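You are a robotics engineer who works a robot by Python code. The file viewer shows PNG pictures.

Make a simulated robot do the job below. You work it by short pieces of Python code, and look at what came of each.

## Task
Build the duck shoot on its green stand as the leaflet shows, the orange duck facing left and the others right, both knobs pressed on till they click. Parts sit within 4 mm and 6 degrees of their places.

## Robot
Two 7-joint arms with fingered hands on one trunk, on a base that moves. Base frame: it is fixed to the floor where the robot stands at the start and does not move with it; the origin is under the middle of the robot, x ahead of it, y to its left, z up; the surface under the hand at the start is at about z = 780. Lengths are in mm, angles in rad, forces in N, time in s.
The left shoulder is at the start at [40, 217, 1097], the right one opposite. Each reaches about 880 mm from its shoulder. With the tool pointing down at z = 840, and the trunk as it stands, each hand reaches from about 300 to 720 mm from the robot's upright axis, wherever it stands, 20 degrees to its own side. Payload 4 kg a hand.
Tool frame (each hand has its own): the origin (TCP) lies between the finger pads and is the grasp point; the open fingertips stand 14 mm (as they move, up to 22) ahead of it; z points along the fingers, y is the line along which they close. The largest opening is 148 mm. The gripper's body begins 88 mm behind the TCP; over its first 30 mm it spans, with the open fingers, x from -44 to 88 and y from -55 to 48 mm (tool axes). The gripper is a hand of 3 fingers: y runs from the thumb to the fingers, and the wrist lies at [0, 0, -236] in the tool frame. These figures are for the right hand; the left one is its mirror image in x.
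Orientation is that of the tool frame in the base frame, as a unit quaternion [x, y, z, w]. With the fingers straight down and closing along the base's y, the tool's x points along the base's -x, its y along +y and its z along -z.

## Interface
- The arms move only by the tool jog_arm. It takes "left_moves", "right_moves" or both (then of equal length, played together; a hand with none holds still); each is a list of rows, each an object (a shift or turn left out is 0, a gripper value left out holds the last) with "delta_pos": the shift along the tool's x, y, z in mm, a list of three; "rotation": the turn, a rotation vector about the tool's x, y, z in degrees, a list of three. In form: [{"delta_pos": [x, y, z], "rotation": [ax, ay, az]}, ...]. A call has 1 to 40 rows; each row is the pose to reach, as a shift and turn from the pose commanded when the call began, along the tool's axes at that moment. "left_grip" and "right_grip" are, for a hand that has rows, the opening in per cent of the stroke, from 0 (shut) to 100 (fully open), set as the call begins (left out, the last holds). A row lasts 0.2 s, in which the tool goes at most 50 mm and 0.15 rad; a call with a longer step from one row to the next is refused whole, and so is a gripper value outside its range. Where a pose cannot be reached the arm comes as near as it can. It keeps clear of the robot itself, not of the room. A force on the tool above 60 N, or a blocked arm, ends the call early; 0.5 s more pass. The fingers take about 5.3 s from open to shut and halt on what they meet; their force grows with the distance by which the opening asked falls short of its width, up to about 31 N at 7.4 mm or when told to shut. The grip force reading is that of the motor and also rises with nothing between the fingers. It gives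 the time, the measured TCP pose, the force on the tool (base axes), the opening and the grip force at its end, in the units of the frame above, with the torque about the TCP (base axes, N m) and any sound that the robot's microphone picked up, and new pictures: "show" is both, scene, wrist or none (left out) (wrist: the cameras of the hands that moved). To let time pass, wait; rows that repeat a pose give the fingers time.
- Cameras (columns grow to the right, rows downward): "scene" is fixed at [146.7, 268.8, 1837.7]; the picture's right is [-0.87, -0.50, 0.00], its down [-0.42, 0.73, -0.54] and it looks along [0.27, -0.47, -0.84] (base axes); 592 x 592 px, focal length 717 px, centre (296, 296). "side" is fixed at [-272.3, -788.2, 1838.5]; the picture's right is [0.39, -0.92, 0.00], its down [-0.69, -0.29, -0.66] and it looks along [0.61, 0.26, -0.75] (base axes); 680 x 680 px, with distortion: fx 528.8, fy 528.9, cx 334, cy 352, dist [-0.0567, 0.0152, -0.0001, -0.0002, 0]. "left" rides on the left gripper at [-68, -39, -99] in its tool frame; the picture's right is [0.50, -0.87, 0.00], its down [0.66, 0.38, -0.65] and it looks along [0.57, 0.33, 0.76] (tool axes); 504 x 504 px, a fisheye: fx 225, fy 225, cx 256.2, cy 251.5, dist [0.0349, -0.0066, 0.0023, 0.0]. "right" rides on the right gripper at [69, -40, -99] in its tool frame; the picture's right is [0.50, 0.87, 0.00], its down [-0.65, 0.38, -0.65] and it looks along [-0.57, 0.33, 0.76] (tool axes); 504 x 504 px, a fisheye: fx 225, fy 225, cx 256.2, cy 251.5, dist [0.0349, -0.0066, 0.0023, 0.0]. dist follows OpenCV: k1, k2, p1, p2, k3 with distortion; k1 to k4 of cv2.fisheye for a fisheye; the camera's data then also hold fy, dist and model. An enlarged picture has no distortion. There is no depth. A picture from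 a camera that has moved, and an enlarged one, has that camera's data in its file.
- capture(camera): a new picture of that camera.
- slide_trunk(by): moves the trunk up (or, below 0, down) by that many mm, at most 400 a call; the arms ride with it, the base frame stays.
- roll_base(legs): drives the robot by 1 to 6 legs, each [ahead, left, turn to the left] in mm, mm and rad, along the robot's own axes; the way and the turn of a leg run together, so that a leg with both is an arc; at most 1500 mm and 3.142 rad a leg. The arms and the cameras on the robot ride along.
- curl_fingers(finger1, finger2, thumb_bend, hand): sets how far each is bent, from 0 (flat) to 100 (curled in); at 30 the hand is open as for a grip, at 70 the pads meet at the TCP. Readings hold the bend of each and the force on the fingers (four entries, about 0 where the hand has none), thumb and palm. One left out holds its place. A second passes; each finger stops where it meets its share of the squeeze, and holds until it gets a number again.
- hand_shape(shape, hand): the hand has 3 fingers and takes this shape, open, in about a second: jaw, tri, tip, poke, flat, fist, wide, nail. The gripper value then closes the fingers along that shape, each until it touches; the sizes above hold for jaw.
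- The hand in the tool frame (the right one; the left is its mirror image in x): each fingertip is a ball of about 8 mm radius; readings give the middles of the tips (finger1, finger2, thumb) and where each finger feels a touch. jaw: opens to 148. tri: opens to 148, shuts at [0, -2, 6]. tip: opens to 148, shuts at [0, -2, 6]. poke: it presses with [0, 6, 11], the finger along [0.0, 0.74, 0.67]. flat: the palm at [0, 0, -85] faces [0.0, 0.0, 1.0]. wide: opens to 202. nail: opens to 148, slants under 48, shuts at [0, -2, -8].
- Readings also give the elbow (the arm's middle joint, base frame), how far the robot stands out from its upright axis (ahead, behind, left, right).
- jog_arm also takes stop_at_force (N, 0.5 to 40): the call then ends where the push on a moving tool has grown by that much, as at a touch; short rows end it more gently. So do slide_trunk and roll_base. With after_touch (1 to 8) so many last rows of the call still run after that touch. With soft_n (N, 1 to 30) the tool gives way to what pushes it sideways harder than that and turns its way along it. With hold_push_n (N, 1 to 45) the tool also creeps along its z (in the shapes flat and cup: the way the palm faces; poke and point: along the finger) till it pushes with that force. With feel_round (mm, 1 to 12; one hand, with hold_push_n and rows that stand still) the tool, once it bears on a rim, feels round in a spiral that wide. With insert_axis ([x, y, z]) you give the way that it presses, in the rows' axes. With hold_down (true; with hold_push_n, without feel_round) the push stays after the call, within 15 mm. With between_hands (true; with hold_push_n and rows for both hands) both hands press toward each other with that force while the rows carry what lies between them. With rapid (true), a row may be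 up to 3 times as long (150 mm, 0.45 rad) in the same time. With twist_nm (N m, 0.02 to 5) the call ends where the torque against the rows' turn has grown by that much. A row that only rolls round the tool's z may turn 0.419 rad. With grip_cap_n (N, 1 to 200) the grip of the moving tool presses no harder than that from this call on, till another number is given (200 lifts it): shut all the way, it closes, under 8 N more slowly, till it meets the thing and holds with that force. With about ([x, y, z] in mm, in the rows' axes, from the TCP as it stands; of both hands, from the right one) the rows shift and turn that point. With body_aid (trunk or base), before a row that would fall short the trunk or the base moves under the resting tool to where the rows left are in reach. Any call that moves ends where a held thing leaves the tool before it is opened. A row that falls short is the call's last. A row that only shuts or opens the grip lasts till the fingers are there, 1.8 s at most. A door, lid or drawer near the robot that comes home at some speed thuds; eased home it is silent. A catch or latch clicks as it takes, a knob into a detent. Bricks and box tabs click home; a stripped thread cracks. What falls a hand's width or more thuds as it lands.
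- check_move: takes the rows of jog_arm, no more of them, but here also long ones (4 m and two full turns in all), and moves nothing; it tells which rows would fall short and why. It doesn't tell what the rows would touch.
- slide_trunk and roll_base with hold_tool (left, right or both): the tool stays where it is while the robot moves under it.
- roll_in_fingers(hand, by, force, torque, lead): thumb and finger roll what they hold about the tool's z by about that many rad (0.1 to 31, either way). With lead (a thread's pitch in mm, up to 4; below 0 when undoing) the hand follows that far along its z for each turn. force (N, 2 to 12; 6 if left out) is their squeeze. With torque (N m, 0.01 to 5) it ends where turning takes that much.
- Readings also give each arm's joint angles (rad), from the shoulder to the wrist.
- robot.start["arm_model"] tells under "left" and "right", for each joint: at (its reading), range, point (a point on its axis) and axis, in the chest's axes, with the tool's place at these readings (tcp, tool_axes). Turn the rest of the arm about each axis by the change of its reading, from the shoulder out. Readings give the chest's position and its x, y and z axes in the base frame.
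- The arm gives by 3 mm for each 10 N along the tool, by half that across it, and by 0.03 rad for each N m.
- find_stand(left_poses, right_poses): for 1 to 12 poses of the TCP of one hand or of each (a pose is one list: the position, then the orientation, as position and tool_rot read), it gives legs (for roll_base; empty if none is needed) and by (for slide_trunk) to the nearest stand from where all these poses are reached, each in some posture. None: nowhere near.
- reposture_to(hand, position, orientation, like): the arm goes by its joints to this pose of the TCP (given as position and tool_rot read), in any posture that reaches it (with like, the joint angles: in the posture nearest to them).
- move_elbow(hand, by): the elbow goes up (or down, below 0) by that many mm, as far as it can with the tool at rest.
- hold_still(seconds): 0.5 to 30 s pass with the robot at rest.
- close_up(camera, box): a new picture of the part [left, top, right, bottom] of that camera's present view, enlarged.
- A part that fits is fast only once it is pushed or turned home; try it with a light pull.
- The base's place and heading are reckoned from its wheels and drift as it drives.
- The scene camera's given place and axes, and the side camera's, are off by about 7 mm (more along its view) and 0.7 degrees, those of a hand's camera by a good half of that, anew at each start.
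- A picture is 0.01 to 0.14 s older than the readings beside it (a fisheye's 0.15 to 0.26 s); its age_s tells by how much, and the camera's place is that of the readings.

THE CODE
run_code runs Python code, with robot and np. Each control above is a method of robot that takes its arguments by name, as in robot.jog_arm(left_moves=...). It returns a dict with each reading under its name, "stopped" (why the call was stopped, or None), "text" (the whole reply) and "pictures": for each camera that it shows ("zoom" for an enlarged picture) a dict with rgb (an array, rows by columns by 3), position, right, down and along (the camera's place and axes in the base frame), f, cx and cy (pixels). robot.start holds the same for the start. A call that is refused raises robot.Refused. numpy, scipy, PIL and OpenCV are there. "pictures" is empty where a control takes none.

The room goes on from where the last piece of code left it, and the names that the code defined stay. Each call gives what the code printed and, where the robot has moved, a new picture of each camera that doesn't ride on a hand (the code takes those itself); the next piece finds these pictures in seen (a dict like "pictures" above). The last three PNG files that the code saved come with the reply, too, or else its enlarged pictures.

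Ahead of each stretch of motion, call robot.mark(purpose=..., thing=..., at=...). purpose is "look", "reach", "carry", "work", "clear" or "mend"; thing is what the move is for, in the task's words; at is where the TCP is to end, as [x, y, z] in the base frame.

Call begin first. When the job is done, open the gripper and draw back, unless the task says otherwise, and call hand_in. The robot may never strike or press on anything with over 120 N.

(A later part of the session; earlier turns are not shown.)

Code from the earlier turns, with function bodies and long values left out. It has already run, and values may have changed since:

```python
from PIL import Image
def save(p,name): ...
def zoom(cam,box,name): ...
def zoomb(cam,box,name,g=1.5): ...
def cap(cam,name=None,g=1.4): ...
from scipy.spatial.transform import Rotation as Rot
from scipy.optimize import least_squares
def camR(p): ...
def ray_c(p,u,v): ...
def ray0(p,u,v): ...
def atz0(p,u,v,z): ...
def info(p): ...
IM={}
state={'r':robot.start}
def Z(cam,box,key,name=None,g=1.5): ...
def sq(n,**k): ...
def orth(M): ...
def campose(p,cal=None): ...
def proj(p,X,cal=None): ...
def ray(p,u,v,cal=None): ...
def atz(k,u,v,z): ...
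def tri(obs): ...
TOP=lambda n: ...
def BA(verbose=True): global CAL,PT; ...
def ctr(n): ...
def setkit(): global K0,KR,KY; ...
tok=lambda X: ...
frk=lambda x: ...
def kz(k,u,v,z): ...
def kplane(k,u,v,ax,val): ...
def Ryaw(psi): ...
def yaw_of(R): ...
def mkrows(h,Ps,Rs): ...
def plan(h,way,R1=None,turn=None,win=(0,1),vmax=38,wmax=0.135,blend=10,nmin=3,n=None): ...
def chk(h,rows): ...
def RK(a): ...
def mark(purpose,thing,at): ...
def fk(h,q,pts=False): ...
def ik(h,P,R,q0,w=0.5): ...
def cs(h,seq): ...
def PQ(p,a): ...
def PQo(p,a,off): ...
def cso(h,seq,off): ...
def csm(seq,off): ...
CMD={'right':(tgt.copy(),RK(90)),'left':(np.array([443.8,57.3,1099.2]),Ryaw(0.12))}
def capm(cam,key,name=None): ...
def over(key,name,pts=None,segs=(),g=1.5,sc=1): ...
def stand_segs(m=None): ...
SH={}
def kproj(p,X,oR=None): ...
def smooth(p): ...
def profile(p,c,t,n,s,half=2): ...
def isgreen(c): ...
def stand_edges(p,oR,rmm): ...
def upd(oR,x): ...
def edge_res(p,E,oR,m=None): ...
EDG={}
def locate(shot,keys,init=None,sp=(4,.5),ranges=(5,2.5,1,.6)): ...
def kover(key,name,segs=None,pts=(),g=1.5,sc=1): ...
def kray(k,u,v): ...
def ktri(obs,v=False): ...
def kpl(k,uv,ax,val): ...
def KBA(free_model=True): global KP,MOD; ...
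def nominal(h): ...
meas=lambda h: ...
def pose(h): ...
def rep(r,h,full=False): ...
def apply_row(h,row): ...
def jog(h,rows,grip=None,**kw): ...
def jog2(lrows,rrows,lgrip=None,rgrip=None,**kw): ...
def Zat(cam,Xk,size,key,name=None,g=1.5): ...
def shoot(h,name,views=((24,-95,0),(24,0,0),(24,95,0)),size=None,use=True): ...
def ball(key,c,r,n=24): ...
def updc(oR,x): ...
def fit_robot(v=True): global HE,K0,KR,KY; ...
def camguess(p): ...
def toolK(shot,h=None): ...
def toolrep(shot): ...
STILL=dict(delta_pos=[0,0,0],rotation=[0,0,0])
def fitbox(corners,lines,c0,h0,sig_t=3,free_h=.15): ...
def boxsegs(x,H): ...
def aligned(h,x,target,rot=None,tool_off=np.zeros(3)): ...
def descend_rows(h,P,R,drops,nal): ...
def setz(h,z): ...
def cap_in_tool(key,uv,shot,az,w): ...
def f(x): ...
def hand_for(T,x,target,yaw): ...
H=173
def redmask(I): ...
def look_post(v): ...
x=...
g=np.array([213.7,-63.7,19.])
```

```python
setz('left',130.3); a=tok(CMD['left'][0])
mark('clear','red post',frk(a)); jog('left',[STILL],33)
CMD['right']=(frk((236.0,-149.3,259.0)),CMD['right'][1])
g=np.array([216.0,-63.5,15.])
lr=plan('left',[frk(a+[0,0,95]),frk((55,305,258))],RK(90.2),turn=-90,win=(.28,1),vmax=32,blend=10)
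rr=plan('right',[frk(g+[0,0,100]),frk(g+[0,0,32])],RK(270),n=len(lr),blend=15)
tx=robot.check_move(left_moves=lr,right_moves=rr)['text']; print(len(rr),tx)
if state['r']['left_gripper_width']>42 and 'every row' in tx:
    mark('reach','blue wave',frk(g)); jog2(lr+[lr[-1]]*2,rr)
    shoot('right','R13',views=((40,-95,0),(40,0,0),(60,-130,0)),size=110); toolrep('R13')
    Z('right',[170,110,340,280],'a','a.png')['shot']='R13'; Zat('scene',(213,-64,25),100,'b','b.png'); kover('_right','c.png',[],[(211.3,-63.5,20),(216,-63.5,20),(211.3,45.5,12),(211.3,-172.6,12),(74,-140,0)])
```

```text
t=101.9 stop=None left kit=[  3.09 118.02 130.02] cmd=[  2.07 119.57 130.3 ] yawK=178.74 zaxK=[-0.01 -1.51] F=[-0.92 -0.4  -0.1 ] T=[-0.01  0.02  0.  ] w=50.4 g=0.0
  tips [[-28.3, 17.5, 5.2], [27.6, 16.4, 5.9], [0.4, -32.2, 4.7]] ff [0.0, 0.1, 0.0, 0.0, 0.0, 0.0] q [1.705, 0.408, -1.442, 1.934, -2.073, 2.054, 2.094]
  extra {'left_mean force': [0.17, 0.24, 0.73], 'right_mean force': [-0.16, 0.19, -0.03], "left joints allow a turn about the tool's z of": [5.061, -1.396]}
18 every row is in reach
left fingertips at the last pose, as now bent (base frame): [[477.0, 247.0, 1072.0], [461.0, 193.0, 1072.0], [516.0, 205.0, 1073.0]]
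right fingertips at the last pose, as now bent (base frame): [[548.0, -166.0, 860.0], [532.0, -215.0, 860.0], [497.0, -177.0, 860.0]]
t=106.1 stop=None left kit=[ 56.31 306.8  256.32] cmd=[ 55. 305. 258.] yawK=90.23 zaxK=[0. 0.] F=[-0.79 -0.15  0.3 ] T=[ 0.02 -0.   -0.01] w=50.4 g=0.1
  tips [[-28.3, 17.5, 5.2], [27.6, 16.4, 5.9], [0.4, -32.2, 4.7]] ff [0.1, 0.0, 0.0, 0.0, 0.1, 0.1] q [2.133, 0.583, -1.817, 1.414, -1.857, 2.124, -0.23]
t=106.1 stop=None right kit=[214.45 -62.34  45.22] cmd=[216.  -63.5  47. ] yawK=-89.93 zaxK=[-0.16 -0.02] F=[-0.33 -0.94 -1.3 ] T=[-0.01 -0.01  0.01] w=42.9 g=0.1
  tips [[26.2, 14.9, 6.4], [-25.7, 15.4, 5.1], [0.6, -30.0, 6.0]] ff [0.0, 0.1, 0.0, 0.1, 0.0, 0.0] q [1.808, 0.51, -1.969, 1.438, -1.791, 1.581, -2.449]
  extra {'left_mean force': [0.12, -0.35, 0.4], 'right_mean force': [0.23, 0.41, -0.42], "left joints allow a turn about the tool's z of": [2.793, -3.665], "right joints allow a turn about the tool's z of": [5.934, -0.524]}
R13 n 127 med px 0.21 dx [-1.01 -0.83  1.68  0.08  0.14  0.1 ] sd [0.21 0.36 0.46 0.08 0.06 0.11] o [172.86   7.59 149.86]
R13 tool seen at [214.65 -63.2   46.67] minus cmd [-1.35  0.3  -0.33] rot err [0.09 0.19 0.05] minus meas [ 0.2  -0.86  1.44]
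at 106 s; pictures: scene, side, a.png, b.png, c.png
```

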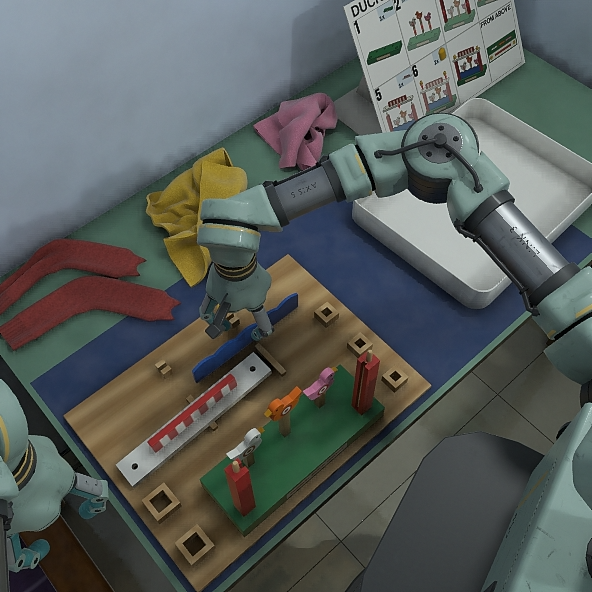

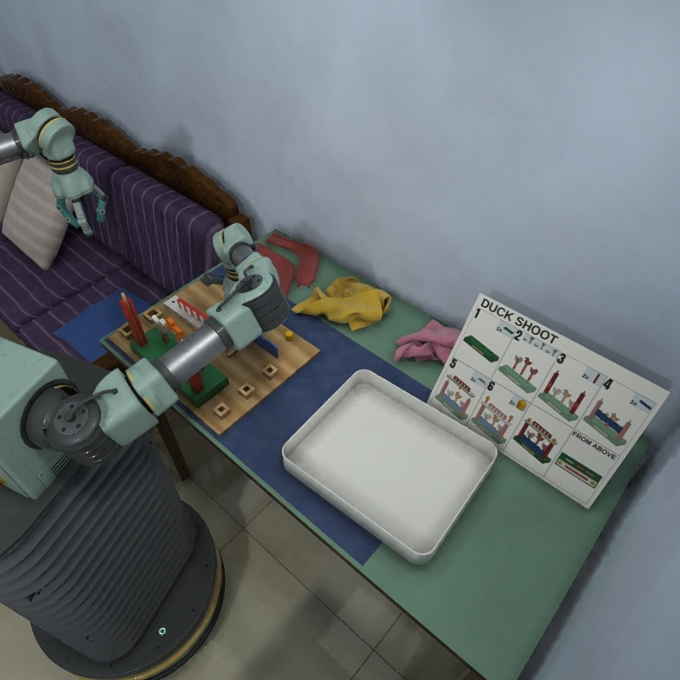

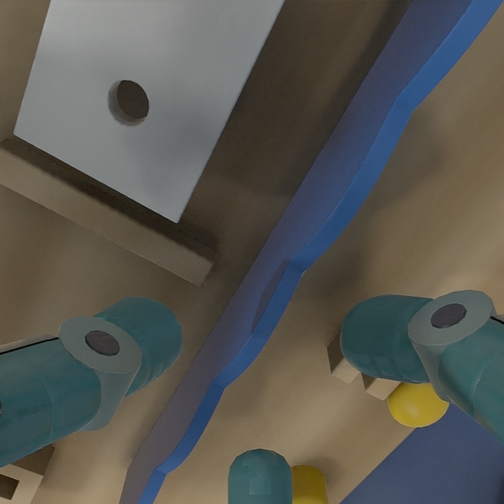

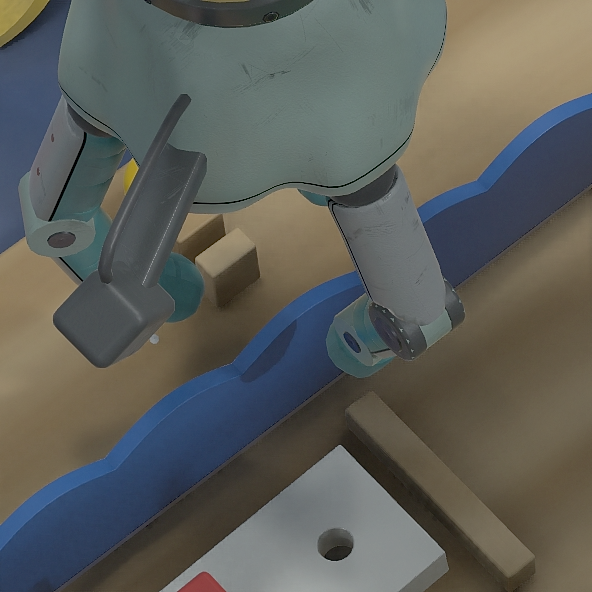

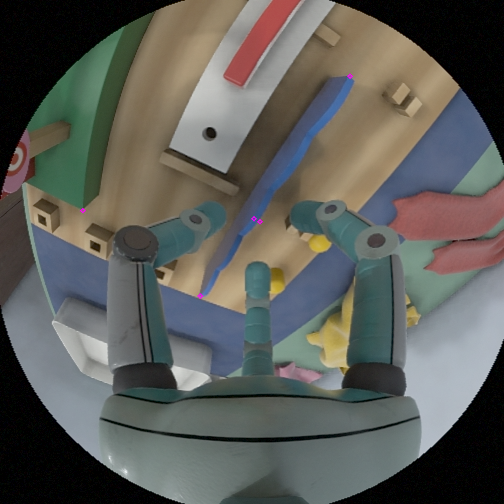

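```python
print(ktri([('a',(288,262)),('b',(243,373))],True),ktri([('a',(304,270)),('b',(233,363))],True))
IM['roof_r']=IM['a']; IM['roof_s']=IM['b']
g=np.array([217.0,-63.8,14.5]); mark('reach','blue wave',frk(g))
jog('right',plan('right',[frk(g)],RK(270),vmax=14))
r=jog('right',[STILL]*2,0)
shoot('right','R14',views=((40,-95,0),(40,0,0),(60,-130,0)),size=110,use=False); toolrep('R14')
Zat('right',(213,10,0),130,'a','a.png'); Zat('scene',(213,-64,0),135,'b','b.png');
```

```text
miss [0.23 0.23]
  miss [0.23 0.23]
[210.21 -41.5   13.11] [215.94 -42.33  10.06]
t=107.8 stop=None right kit=[216.39 -64.13  13.32] cmd=[217.  -63.8  14.5] yawK=-89.87 zaxK=[-0.32 -0.05] F=[-0.41  0.29  0.8 ] T=[-0.02 -0.01  0.02] w=42.9 g=0.1
  tips [[26.2, 14.9, 6.4], [-25.7, 15.4, 5.1], [0.6, -30.0, 6.0]] ff [0.1, 0.0, 0.1, 0.0, 0.0, 0.0] q [1.747, 0.508, -1.974, 1.428, -1.812, 1.527, -2.424]
  extra {"right joints allow a turn about the tool's z of": [5.934, -0.524]}
t=109.9 stop=None right kit=[216.04 -63.72  13.72] cmd=[217.  -63.8  14.5] yawK=-89.87 zaxK=[-0.32 -0.05] F=[ 0.6  -0.23  0.3 ] T=[-0.01  0.01  0.01] w=3.0 g=30.6
  tips [[5.5, 3.8, 5.2], [-5.1, 3.9, 4.6], [-0.5, -10.3, 6.0]] ff [0.0, 0.1, 0.0, 0.1, 30.4, 0.0] q [1.747, 0.508, -1.974, 1.429, -1.812, 1.527, -2.423]
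  extra {'left_mean force': [0.17, -0.12, 0.07], 'right_mean force': [-0.09, -0.01, 0.09], 'right_touch': [None, None, [0.0, -5.9, 5.5]], "right joints allow a turn about the tool's z of": [5.934, -0.524]}
R14 n 101 med px 0.18 dx [-1.06 -0.22  3.13 -0.07  0.16  0.43] sd [0.19 0.29 0.65 0.07 0.08 0.15] o [174.3    7.1  118.61]
R14 tool seen at [216.58 -63.62  15.57] minus cmd [-0.42  0.18  1.07] rot err [ 0.19 -0.18 -0.08] minus meas [0.54 0.1  1.85]
at 110 s; pictures: scene, side, a.png, b.png
```

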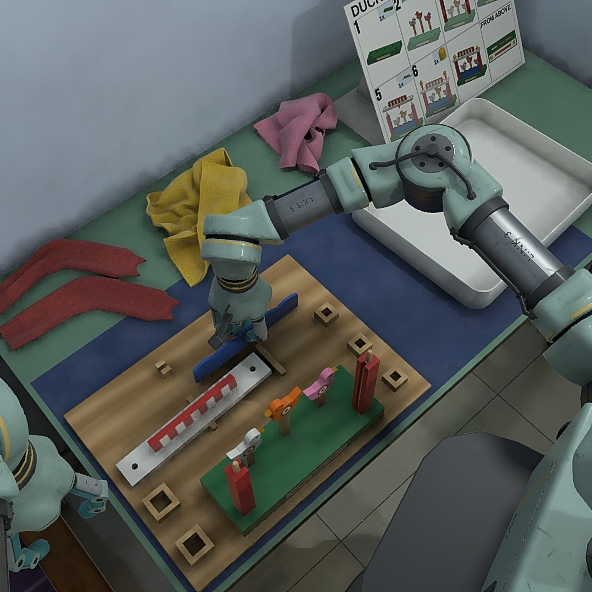

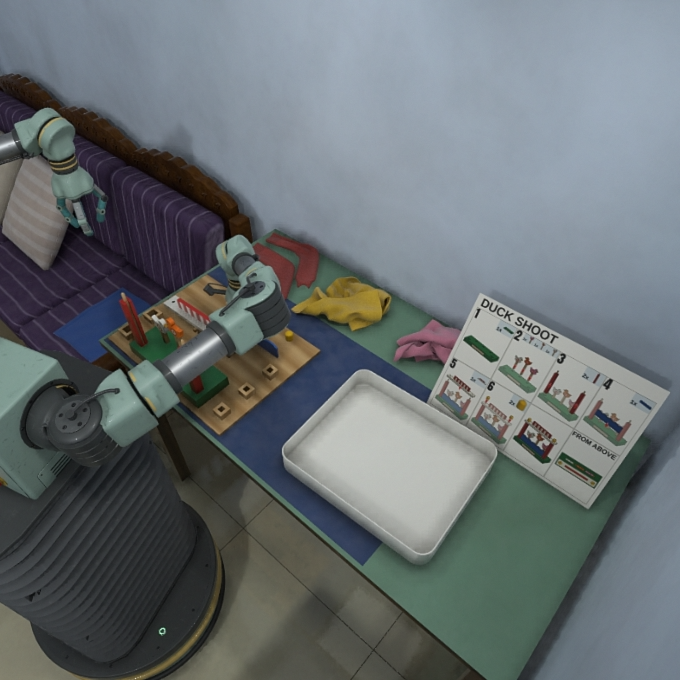

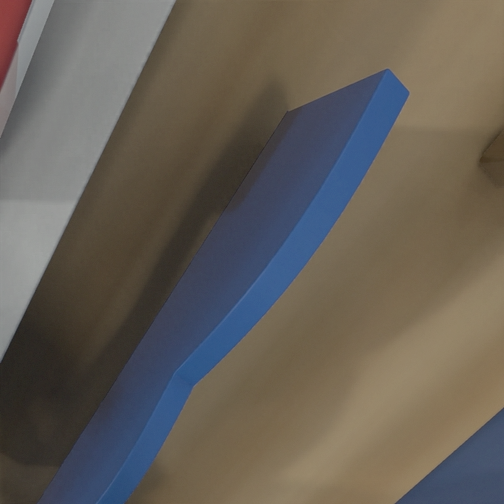

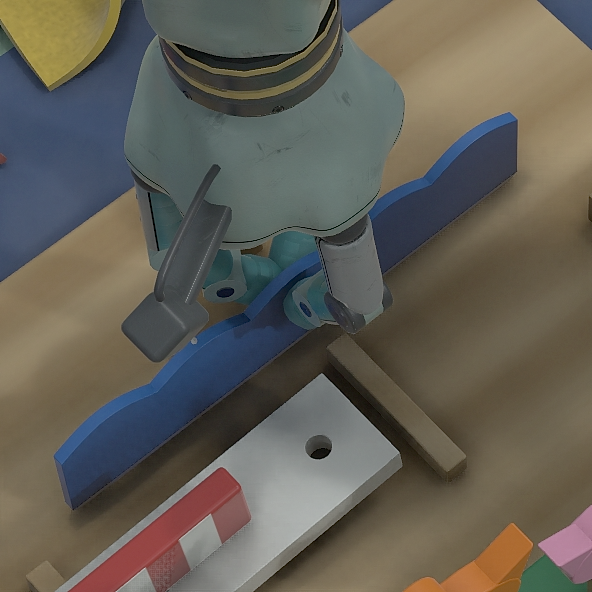

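```python
IM['wv_a']=IM['a']; IM['wv_b']=IM['b']
shoot('left','L14'); toolrep('L14')
def multi(items,name):
    ims=[np.clip(255*(IM[k]['rgb']/255.)**(1/1.5),0,255).astype(np.uint8) for k in items]; h=max(i.shape[0] for i in ims)
    Image.fromarray(np.concatenate([np.pad(i,((0,h-i.shape[0]),(0,0),(0,0))) for i in ims],1)).save(name)
Zat('scene',(0,115,100),80,'pl_s','a.png'); Zat('side',(0,115,100),80,'pl_d','b.png'); Zat('left',(0,20,150),84,'p_l','c.png'); Zat('scene',(0,-115,90),100,'pr_s');
print(np.abs(IM['pr_s']['rgb'].astype(float)-IM['postR_s']['rgb']).mean())
```

```text
L14 n 184 med px 0.23 dx [ 2.27 -2.31  3.2   0.37 -0.44 -0.09] sd [0.47 0.15 0.42 0.05 0.05 0.04] o [ 97.91 371.01 358.7 ]
L14 tool seen at [ 56.76 306.11 261.36] minus cmd [1.76 1.11 3.36] rot err [ 0.65  0.14 -0.1 ] minus meas [ 0.36 -0.72  5.14]
5.048331164779644
at 110 s; pictures: a.png, b.png, c.png
```

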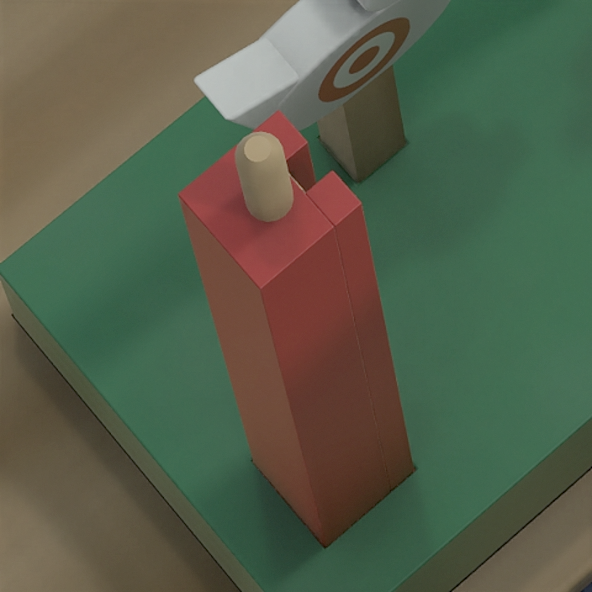

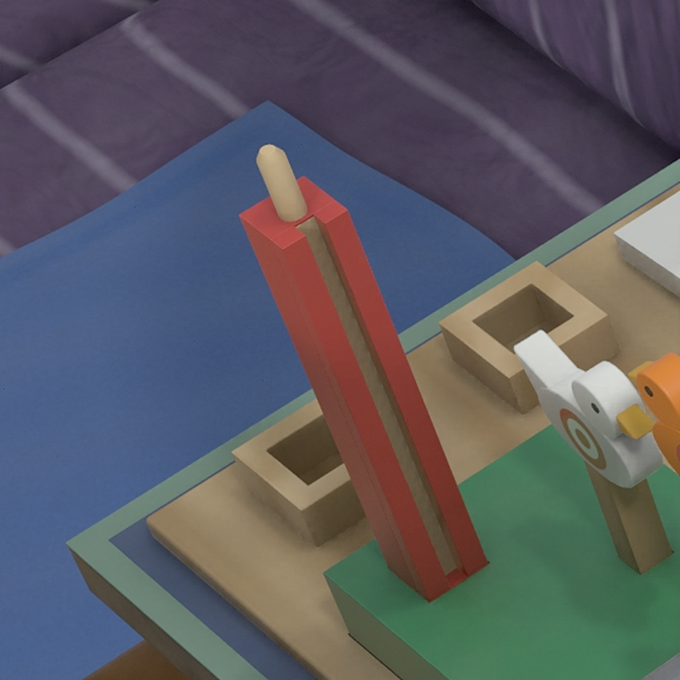

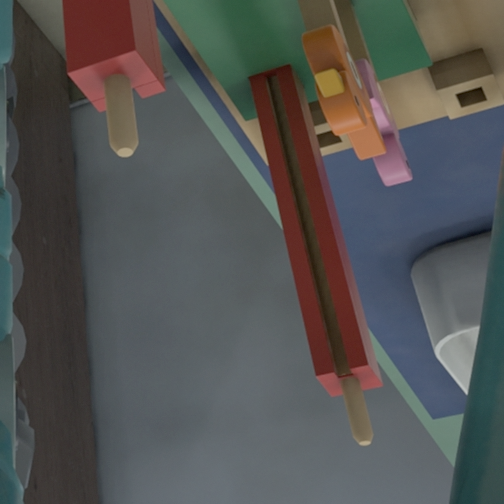

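```python
for n,s_,d_ in(('bl',(179,195),(304,176)),('br',(279,110),(349,209)),('fr',(362,204),(285,249)),('fl',(262,289),(239,215))): print(n,ktri([('pl_s',s_),('pl_d',d_)],True))
print('tipL',ktri([('pl_s',(258,147)),('pl_d',(269,149))],True),ktri([('pl_s',(258,147)),('pl_d',(269,149)),('p_l',(125,152))],True))
print('grooveL',[kpl('pl_d',p,2,149.3) for p in[(295,226),(314,214),(307,236),(327,223)]])
print('tipR',ktri([('pr_s',(320,126)),('p_l',(365,442))],True))
print('R',[kpl('pr_s',p,2,149.3) for p in[(244,172),(311,236),(380,181),(267,194),(288,213),(286,180),(306,200)]])
print('R from left',[kpl('p_l',p,2,149.3) for p in[(315,377),(369,365),(383,385),(331,397)]])
Zat('side',(0,-115,120),70,'pr_d','a.png')
def fitrigid(obs,c0,lines=(),rot0=(0,0,0),extra=None):
    """obs: (key, point in the part's frame, uv); lines: (key, A, B, uv)"""
    W=lambda x,X:x[:3]+Rot.from_rotvec(np.radians(x[3:6])).apply(X)
    def f(x):
        res=[kproj(IM[k],W(x,X))-uv for k,X,uv in obs]
        for k,A,B,uv in lines:
            a,b=kproj(IM[k],W(x,[A,B])); t=(b-a)/np.linalg.norm(b-a); d=np.array(uv)-a; res.append([t[0]*d[1]-t[1]*d[0]])
        return np.concatenate(res+[(x[:3]-c0)/6,(x[3:6]-rot0)/6])
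    s=least_squares(f,np.r_[c0,rot0]); x=s.x
    print('origin',x[:3],'rot',x[3:6],'sd',np.sqrt(np.diag(np.linalg.inv(s.jac.T@s.jac))),'res',s.fun[:-6]); return x
WT,WL,WH=2.5,109.0,40.0
xw=fitrigid([('wv_a',(-WT,WL,0),(288,111)),('wv_a',(-WT,WL,WH),(388,68)),('wv_a',(WT,WL,WH),(410,93)),('wv_b',(-WT,WL,0),(73,511)),('wv_b',(-WT,WL,WH),(61,463)),('wv_b',(WT,WL,WH),(54,454)),('wv_b',(-WT,-WL,0),(518,172)),('wv_b',(-WT,-WL,WH),(517,119)),('wv_b',(WT,-WL,WH),(510,112))],[213.5,-63.5,-28])
```

```text
miss [0.19 0.19]
bl [ 10.6  125.91 150.89]
  miss [0.26 0.26]
br [ 11.03 104.05 150.89]
  miss [0.34 0.34]
fr [-10.77 103.9  150.56]
  miss [0.1 0.1]
fl [-11.33 125.63 151.05]
  miss [0.14 0.14]
  miss [0.6  0.22 0.59]
tipL [  0.05 114.74 175.31] [  0.02 114.34 175.97]
grooveL [array([ -2.46, 111.53, 149.3 ]), array([  4.08, 111.75, 149.3 ]), array([ -2.59, 105.33, 149.3 ]), array([  4.37, 105.67, 149.3 ])]
  miss [0.43 0.43]
tipR [   0.13 -114.99  175.58]
R [array([  11.6 , -104.86,  149.3 ]), array([ -10.28, -104.78,  149.3 ]), array([ -10.79, -126.39,  149.3 ]), array([   4.04, -104.83,  149.3 ]), array([  -2.63, -104.99,  149.3 ]), array([   3.72, -110.58,  149.3 ]), array([  -2.99, -110.38,  149.3 ])]
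R from left [array([ -12.37, -110.67,  149.3 ]), array([  10.5 , -110.55,  149.3 ]), array([  10.24, -131.55,  149.3 ]), array([ -12.49, -132.44,  149.3 ])]
origin [214.59 -63.07 -26.2 ] rot [ 1.   -2.32  0.11] sd [0.21 0.09 0.25 0.16 0.27 0.09] res [-5.27  1.07 -1.33 -1.96  0.08 -0.54 -3.84 -3.18 -2.1  -2.86 -3.69 -3.53 -2.86  1.9   1.26  0.9  -0.48 -0.59]
at 110 s; pictures: a.png
```

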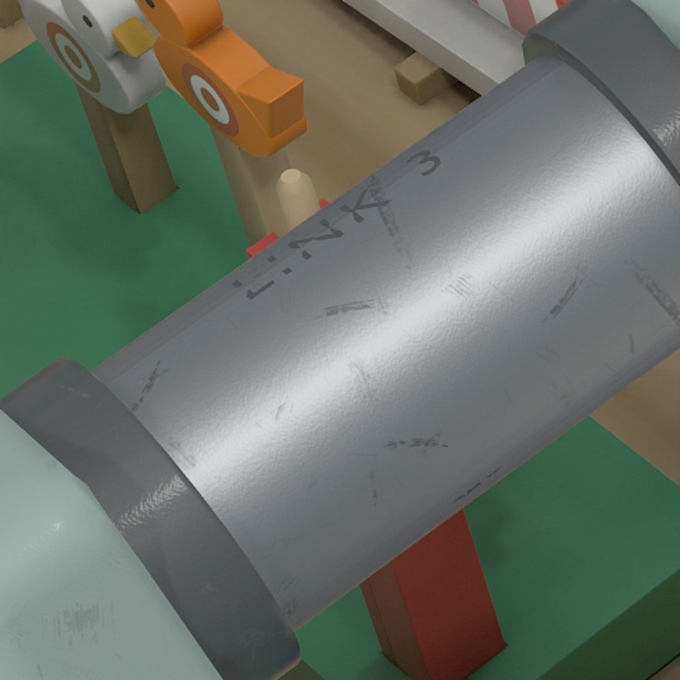

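```python
a=tok(CMD['right'][0]); P=np.array([3.2,-0.3,224.])
rows=plan('right',[frk(a+[0,0,60]),frk((140,-35,215)),frk(P+[15,0,20]),frk(P)],RK(270),vmax=28,blend=16); tx=robot.check_move(right_moves=rows)['text']; print(len(rows),tx); print(tok(state['plan']).round().tolist())
if 'every row' in tx:
    mark('carry','blue wave',frk((3,0,45))); jog('right',rows+[rows[-1]]*3)
    shoot('right','R15'); toolrep('R15'); shoot('left','L15',use=False)
    Zat('scene',(0,95,175),70,'sl'); Zat('scene',(0,-100,175),70,'sr'); multi(['sl','sr'],'a.png')
    Zat('side',(0,100,175),60,'dl'); Zat('side',(0,-100,175),60,'dr'); multi(['dl','dr'],'b.png')
    Zat('right',(0,100,170),110,'rl'); Zat('left',(0,30,185),100,'ll'); multi(['rl','ll'],'c.png')
```

```text
17 every row is in reach
right fingertips at the last pose, as now bent (base frame): [[348.0, -58.0, 1038.0], [345.0, -68.0, 1038.0], [333.0, -59.0, 1037.0]]
[[217.0, -64.0, 19.0], [217.0, -64.0, 32.0], [217.0, -64.0, 54.0], [212.0, -62.0, 80.0], [201.0, -58.0, 103.0], [189.0, -53.0, 126.0], [176.0, -49.0, 148.0], [164.0, -44.0, 171.0], [151.0, -39.0, 194.0], [135.0, -34.0, 213.0], [111.0, -27.0, 222.0], [86.0, -20.0, 228.0], [62.0, -13.0, 234.0], [37.0, -6.0, 239.0], [16.0, -1.0, 236.0], [6.0, -0.0, 227.0], [3.0, -0.0, 224.0]]
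t=114.7 stop=None right kit=[  3.14  -0.64 223.12] cmd=[  3.2  -0.3 224. ] yawK=-89.87 zaxK=[-0.16 -0.03] F=[-0.01 -0.63  0.2 ] T=[ 0.01 -0.03 -0.04] w=3.1 g=31.0
  tips [[5.5, 3.8, 5.2], [-5.1, 3.9, 4.6], [-0.5, -10.3, 6.0]] ff [0.0, 0.1, 0.1, 0.0, 30.4, 0.0] q [2.161, 0.412, -1.698, 1.944, -1.588, 1.801, -1.923]
  extra {'left_mean force': [0.11, -0.24, -0.15], 'right_mean force': [0.03, -0.19, -0.34], 'right_touch': [None, None, [0.0, -6.6, 5.5]], "right joints allow a turn about the tool's z of": [4.887, -1.047]}
R15 n 83 med px 0.32 dx [-8.72 -0.44  0.12 -0.52  0.87  0.92] sd [1.79 1.   0.65 0.27 0.17 0.16] o [-47.42  70.95 327.59]
R15 tool seen at [ -3.35   0.25 225.29] minus cmd [-6.55  0.55  1.29] rot err [ 0.17 -1.12 -0.  ] minus meas [-6.49  0.9   2.17]
L15 n 188 med px 0.15 dx [-1.28 -2.12 -0.34  0.25 -0.05  0.09] sd [0.48 0.15 0.41 0.06 0.05 0.04] o [ 94.11 371.65 355.07]
at 115 s; pictures: scene, side, a.png, b.png, c.png
```

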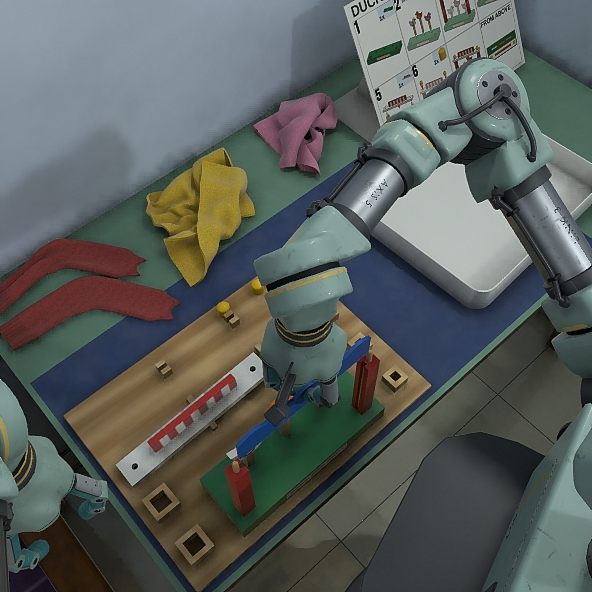

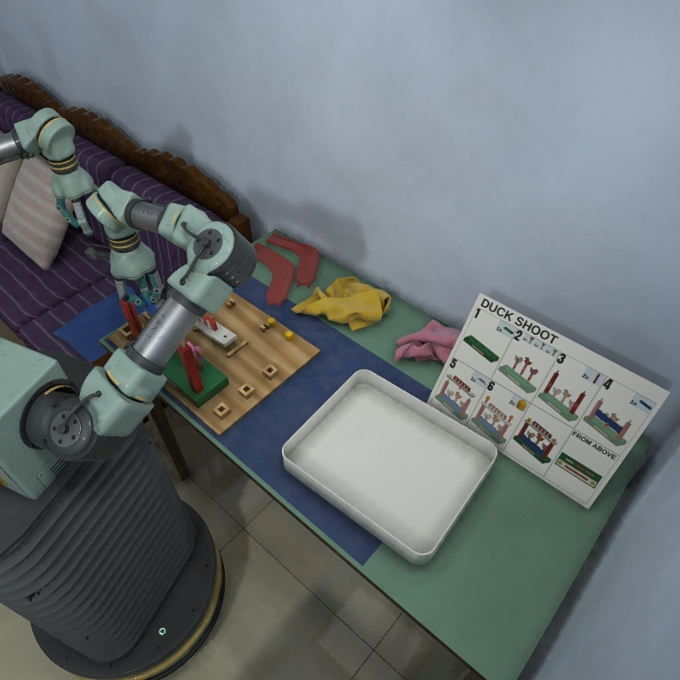

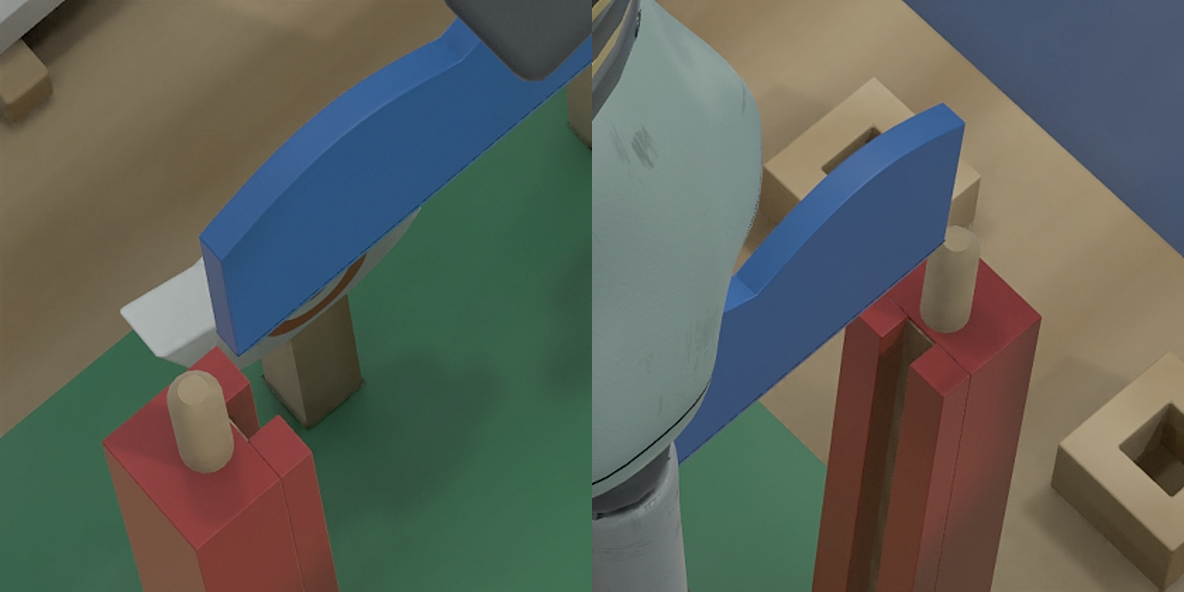

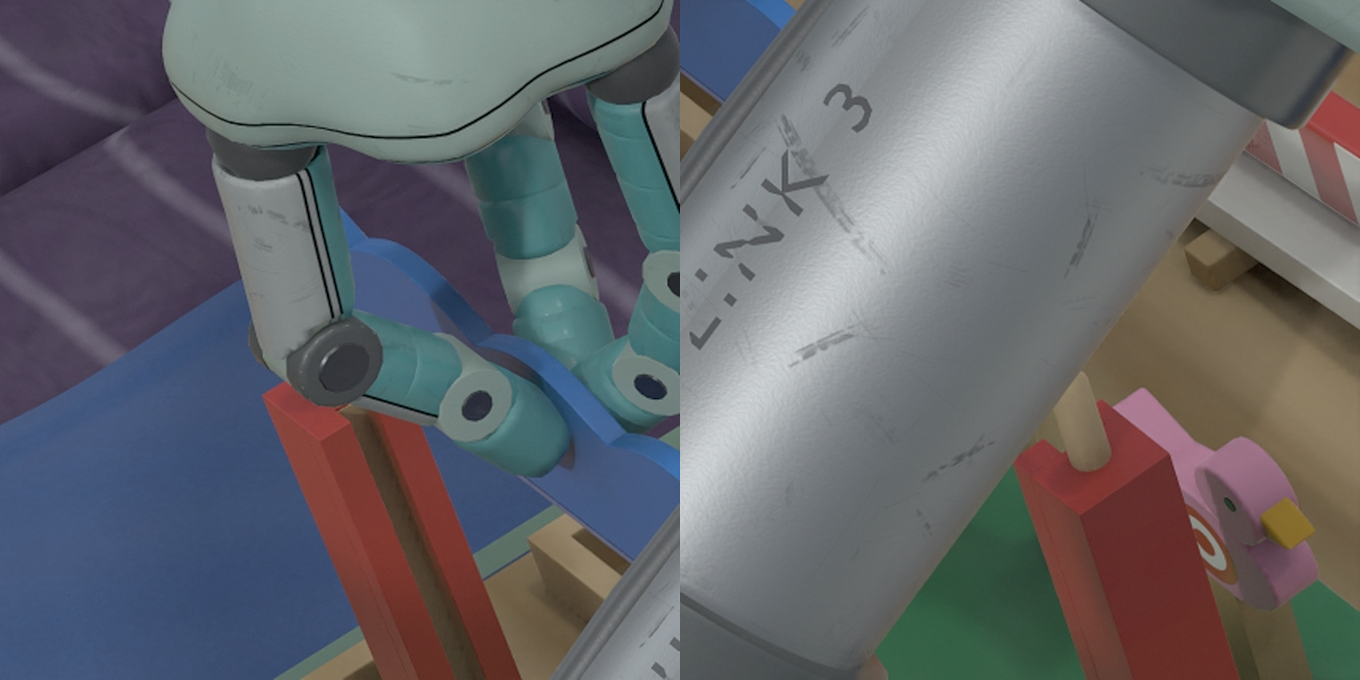

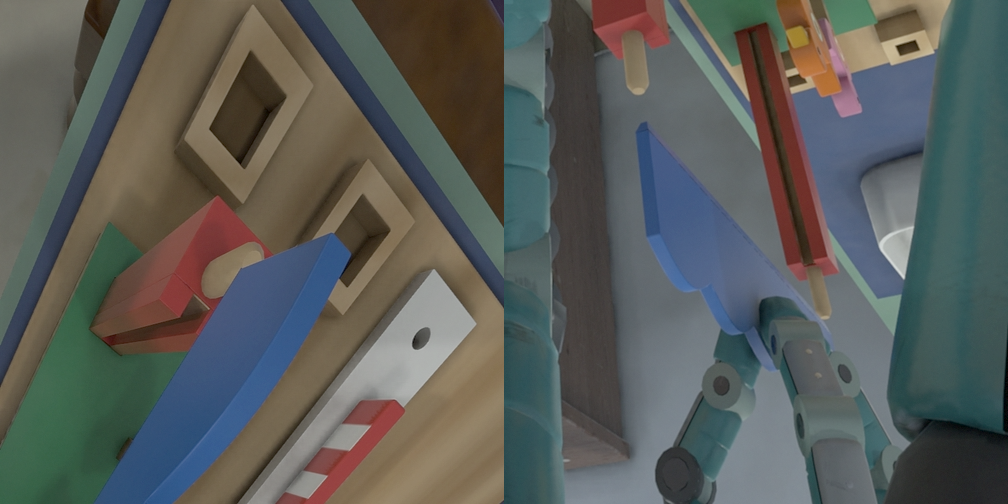

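```python
def refine(shot,pts,w=2.):
    init=SH[shot]; Es={k:E for k,E in EDG.items() if IM[k].get('shot')==shot and k.startswith(shot)}
    f=lambda x:np.concatenate([edge_res(IM[k],E,upd(init,x))/.6 for k,E in Es.items()]+[(kproj(IM[k],X,upd(init,x))-uv)*w for k,X,uv in pts]+[x[:3]/10,x[3:]/2])
    s=least_squares(f,np.zeros(6),loss='soft_l1',f_scale=2); SH[shot]=upd(init,s.x); print(shot,s.x,s.fun[-6-2*len(pts):-6]/w)
TL=np.array([0.05,114.75,175.3]); TR=np.array([0.15,-115.1,175.3])
refine('L15',[('ll',TL,(134,91)),('ll',TR,(320,315))])
def wobs(WH,WL=109.,WT=2.5): return [('sl',(-WT,WL,0),(239,357)),('sl',(WT,WL,0),(217,333)),('sl',(-WT,WL,WH),(220,260)),('sl',(WT,WL,WH),(200,236)),('sr',(-WT,-WL,0),(353,240)),('sr',(-WT,-WL,WH),(373,123)),('sr',(WT,-WL,WH),(351,102)),('ll',(-WT,WL,0),(132,127)),('ll',(WT,WL,0),(144,123)),('ll',(-WT,WL,WH),(142,237)),('ll',(WT,WL,WH),(156,234))]
for WH,WL in((40,109),(39,109),(39,109.3),(39,108.7)):
    xw=fitrigid(wobs(WH,WL),[0,0,182],[('dl',(-WT,-100,0),(-WT,100,0),uv) for uv in[(522,479),(620,565)]])
```

```text
L15 [ 1.6   0.22  0.11 -0.1  -0.17 -0.14] [1.52 0.14 1.87 2.42]
origin [ -0.93  -0.11 184.1 ] rot [ 0.33 -1.22  0.53] sd [0.1  0.07 0.18 0.07 0.15 0.04] res [ 0.43  3.44 -0.02  2.11  2.07  1.4  -1.25 -0.74 -1.45  5.55  3.28 -1.97  1.54 -2.83  1.47 -1.34  2.35 -0.88  1.78  0.68  2.09  0.45  0.57 -8.1 ]
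origin [ -1.1   -0.11 184.66] rot [ 0.38 -0.82  0.54] sd [0.1  0.07 0.18 0.07 0.15 0.04] res [ 0.93  2.79  0.48  1.53  1.95  1.61 -1.36 -0.41 -0.55  4.74  2.44 -0.98  0.69 -1.72  1.15  0.49  2.04  0.86  1.98 -0.35  2.28 -0.69  0.2  -8.44]
origin [ -0.87  -0.27 184.04] rot [ 0.69 -0.82  0.65] sd [0.1  0.07 0.18 0.07 0.15 0.04] res [ 0.22  3.38 -0.28  2.16  2.38  1.25 -0.97 -0.73 -0.97  4.83  2.95 -1.52  1.19 -2.18  1.03  0.21  1.91  0.57  2.12 -0.39  2.4  -0.74  0.38 -8.2 ]
origin [ -1.33   0.06 185.28] rot [ 0.07 -0.82  0.44] sd [0.1  0.07 0.18 0.07 0.15 0.04] res [ 1.66  2.19  1.25  0.89  1.51  1.98 -1.74 -0.09 -0.14  4.65  1.91 -0.43  0.17 -1.24  1.27  0.78  2.17  1.16  1.85 -0.32  2.16 -0.64  0.02 -8.69]
at 115 s; pictures: none, as the robot has not moved
```

```python
Zat('left',(0,109,185),45,'l1'); Zat('left',(0,-109,180),30,'l2'); multi(['l1','l2'],'a.png')
Zat('side',(0,20,190),30,'d1','b.png')
Zat('right',(0,-109,170),60,'rr'); Zat('right',(0,109,175),60,'rl2'); multi(['rr','rl2'],'c.png')
```

```text
at 115 s; pictures: a.png, b.png, c.png
```

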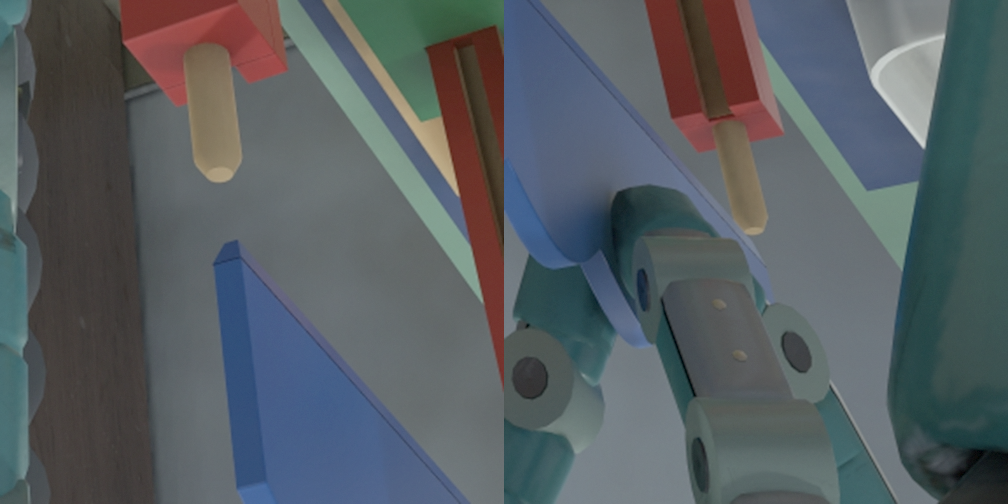

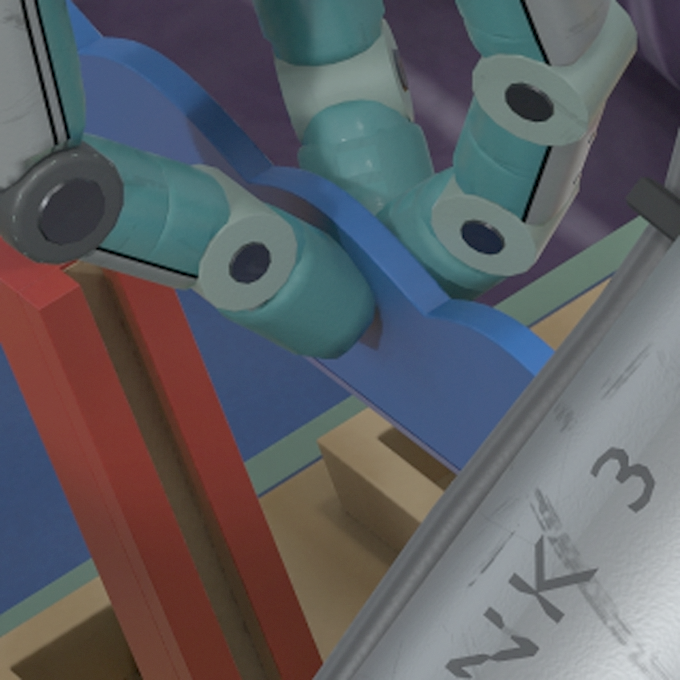

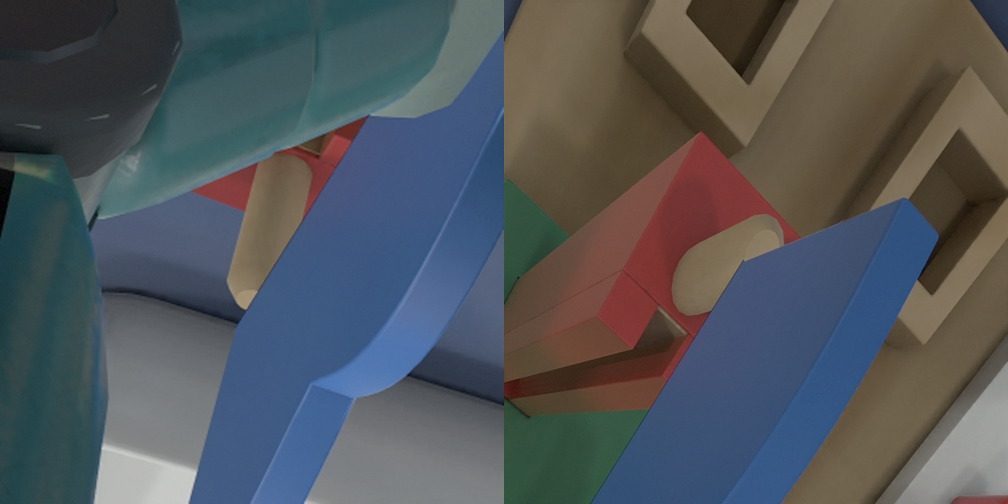

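```python
refine('L15',[('l1',TL,(220,175)),('l2',TR,(249,230))])
refine('R15',[('rl2',(-11.2,125.75,150.9),(196,131)),('rl2',(-10.85,103.9,150.9),(93,317)),('rl2',TL,(258,246)),('rr',TR,(245,299))],w=.7); toolrep('R15')
def wobs(WH,WL=109.,WT=2.5): return [('sl',(-WT,WL,0),(239,357)),('sl',(WT,WL,0),(217,333)),('sl',(-WT,WL,WH),(220,260)),('sl',(WT,WL,WH),(200,236)),('sr',(-WT,-WL,0),(353,241)),('sr',(-WT,-WL,WH),(373,123)),('sr',(WT,-WL,WH),(351,102)),('l1',(-WT,WL,0),(214,264)),('l1',(WT,WL,0),(240,258)),('l1',(-WT,WL,WH),(237,487)),('l1',(WT,WL,WH),(267,481)),('rr',(-WT,-WL,0),(237,328)),('rl2',(-WT,WL,0),(239,262)),('rl2',(-WT,WL,WH),(400,197)),('rl2',(WT,WL,WH),(435,233))]
for WH,WL in((37,109),(36,109),(37,109.3)):
    xw=fitrigid(wobs(WH,WL),[0,0,185],[('d1',(-WT,-100,0),(-WT,100,0),uv) for uv in[(314,358),(458,470)]]+[('l2',(WT,-100,0),(WT,0,0),(25,0))])
```

```text
L15 [ 0.68  0.05 -0.12 -0.06 -0.07 -0.06] [0.36 0.05 1.2  1.09]
R15 [ 6.77 -0.56  0.97  0.64 -0.72 -0.68] [-0.62 -1.45  0.4  -2.79 -0.48  6.7  12.56 -1.6 ]
R15 tool seen at [  1.37  -0.15 225.3 ] minus cmd [-1.83  0.15  1.3 ] rot err [0.23 0.05 0.04] minus meas [-1.77  0.49  2.18]
origin [ -1.43   0.34 186.98] rot [ 0.37 -0.37  0.52] sd [0.05 0.03 0.06 0.04 0.11 0.02] res [-1.62  0.51 -2.09 -0.72 -1.17  2.75 -4.44  0.8   0.23 -0.13  0.68 -0.   -1.09 -0.63 -0.17  1.15  1.74 -0.81  0.    2.46  0.83  1.07 -0.21 -0.7  -2.91 -0.3
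 -1.59 -2.14 -0.91  2.96  0.54 -0.72  1.06]
origin [ -1.49   0.43 187.45] rot [ 0.46 -0.11  0.53] sd [0.05 0.03 0.06 0.04 0.11 0.02] res [-2.04 -0.27 -2.53 -1.46 -1.54  3.4  -4.8   1.53  0.13 -0.61 -0.5   1.83 -2.26  1.29 -0.49  4.65  1.45  2.57  0.17 -0.04  0.95 -1.6  -0.69  0.73 -0.77 -2.54
 -2.81 -1.06 -2.37  3.89 -0.43 -1.6   2.85]
origin [ -1.33   0.15 186.68] rot [ 0.53 -0.35  0.57] sd [0.05 0.03 0.06 0.04 0.11 0.02] res [-2.13  0.99 -2.62 -0.22 -1.19  2.7  -4.49  0.77  1.33 -1.03  2.21 -1.29  0.43 -1.87 -0.45  0.87  1.45 -1.11  0.07  2.44  0.87  1.03  0.8  -1.7  -2.32 -1.32
 -1.56 -2.02 -0.85  3.01  0.72 -0.48  0.25]
at 115 s; pictures: none, as the robot has not moved
```

```python
xw=np.array([-1.4,.3,187,.4,-.37,.53]); P,R=aligned('right',xw,[0.1,-0.15]); print(P)
r=jog('right',descend_rows('right',P,R,[1,2,3,4,4.5,4.5,4,3,2,1,0,0],3),stop_at_force=3)
def look_wave(n,z):
    shoot('right','R'+n,use=False); shoot('left','L'+n,use=False)
    Zat('scene',(0,95,z),70,'sl'); Zat('scene',(0,-100,z),70,'sr'); multi(['sl','sr'],'a.png')
    Zat('left',(0,109,z),45,'l1'); Zat('left',(0,-109,z),30,'l2'); multi(['l1','l2'],'b.png')
    Zat('right',(0,-109,z-10),60,'rr'); Zat('right',(0,109,z-10),60,'rl2'); multi(['rr','rl2'],'c.png')
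look_wave('16',170)
```

```text
[  4.93  -0.54 223.97]
t=117.3 stop=None right kit=[  5.41  -1.18 193.82] cmd=[  4.93  -0.54 194.97] yawK=-90.35 zaxK=[-0.57 -0.58] F=[ 0.31 -0.32  0.4 ] T=[-0.   -0.02  0.03] w=3.1 g=30.7
  tips [[5.5, 3.8, 5.2], [-5.1, 3.9, 4.6], [-0.5, -10.3, 6.0]] ff [0.0, 0.0, 0.0, 0.0, 30.4, 0.0] q [2.107, 0.415, -1.721, 1.983, -1.625, 1.756, -1.869]
  extra {'left_mean force': [0.23, 0.04, 0.14], 'right_mean force': [0.34, 0.2, -0.61], 'right_touch': [None, None, [-0.2, -5.7, 6.2]], "right joints allow a turn about the tool's z of": [4.887, -1.047]}
R16 n 54 med px 0.26 dx [-1.28  0.53  0.21 -0.31 -0.03  0.2 ] sd [1.48 1.14 0.47 0.24 0.19 0.17] o [-36.94  72.82 296.87]
L16 n 188 med px 0.21 dx [-1.35 -1.78 -0.14  0.23 -0.02  0.06] sd [0.48 0.16 0.46 0.06 0.05 0.04] o [ 94.05 371.99 355.27]
at 117 s; pictures: scene, side, a.png, b.png, c.png
```

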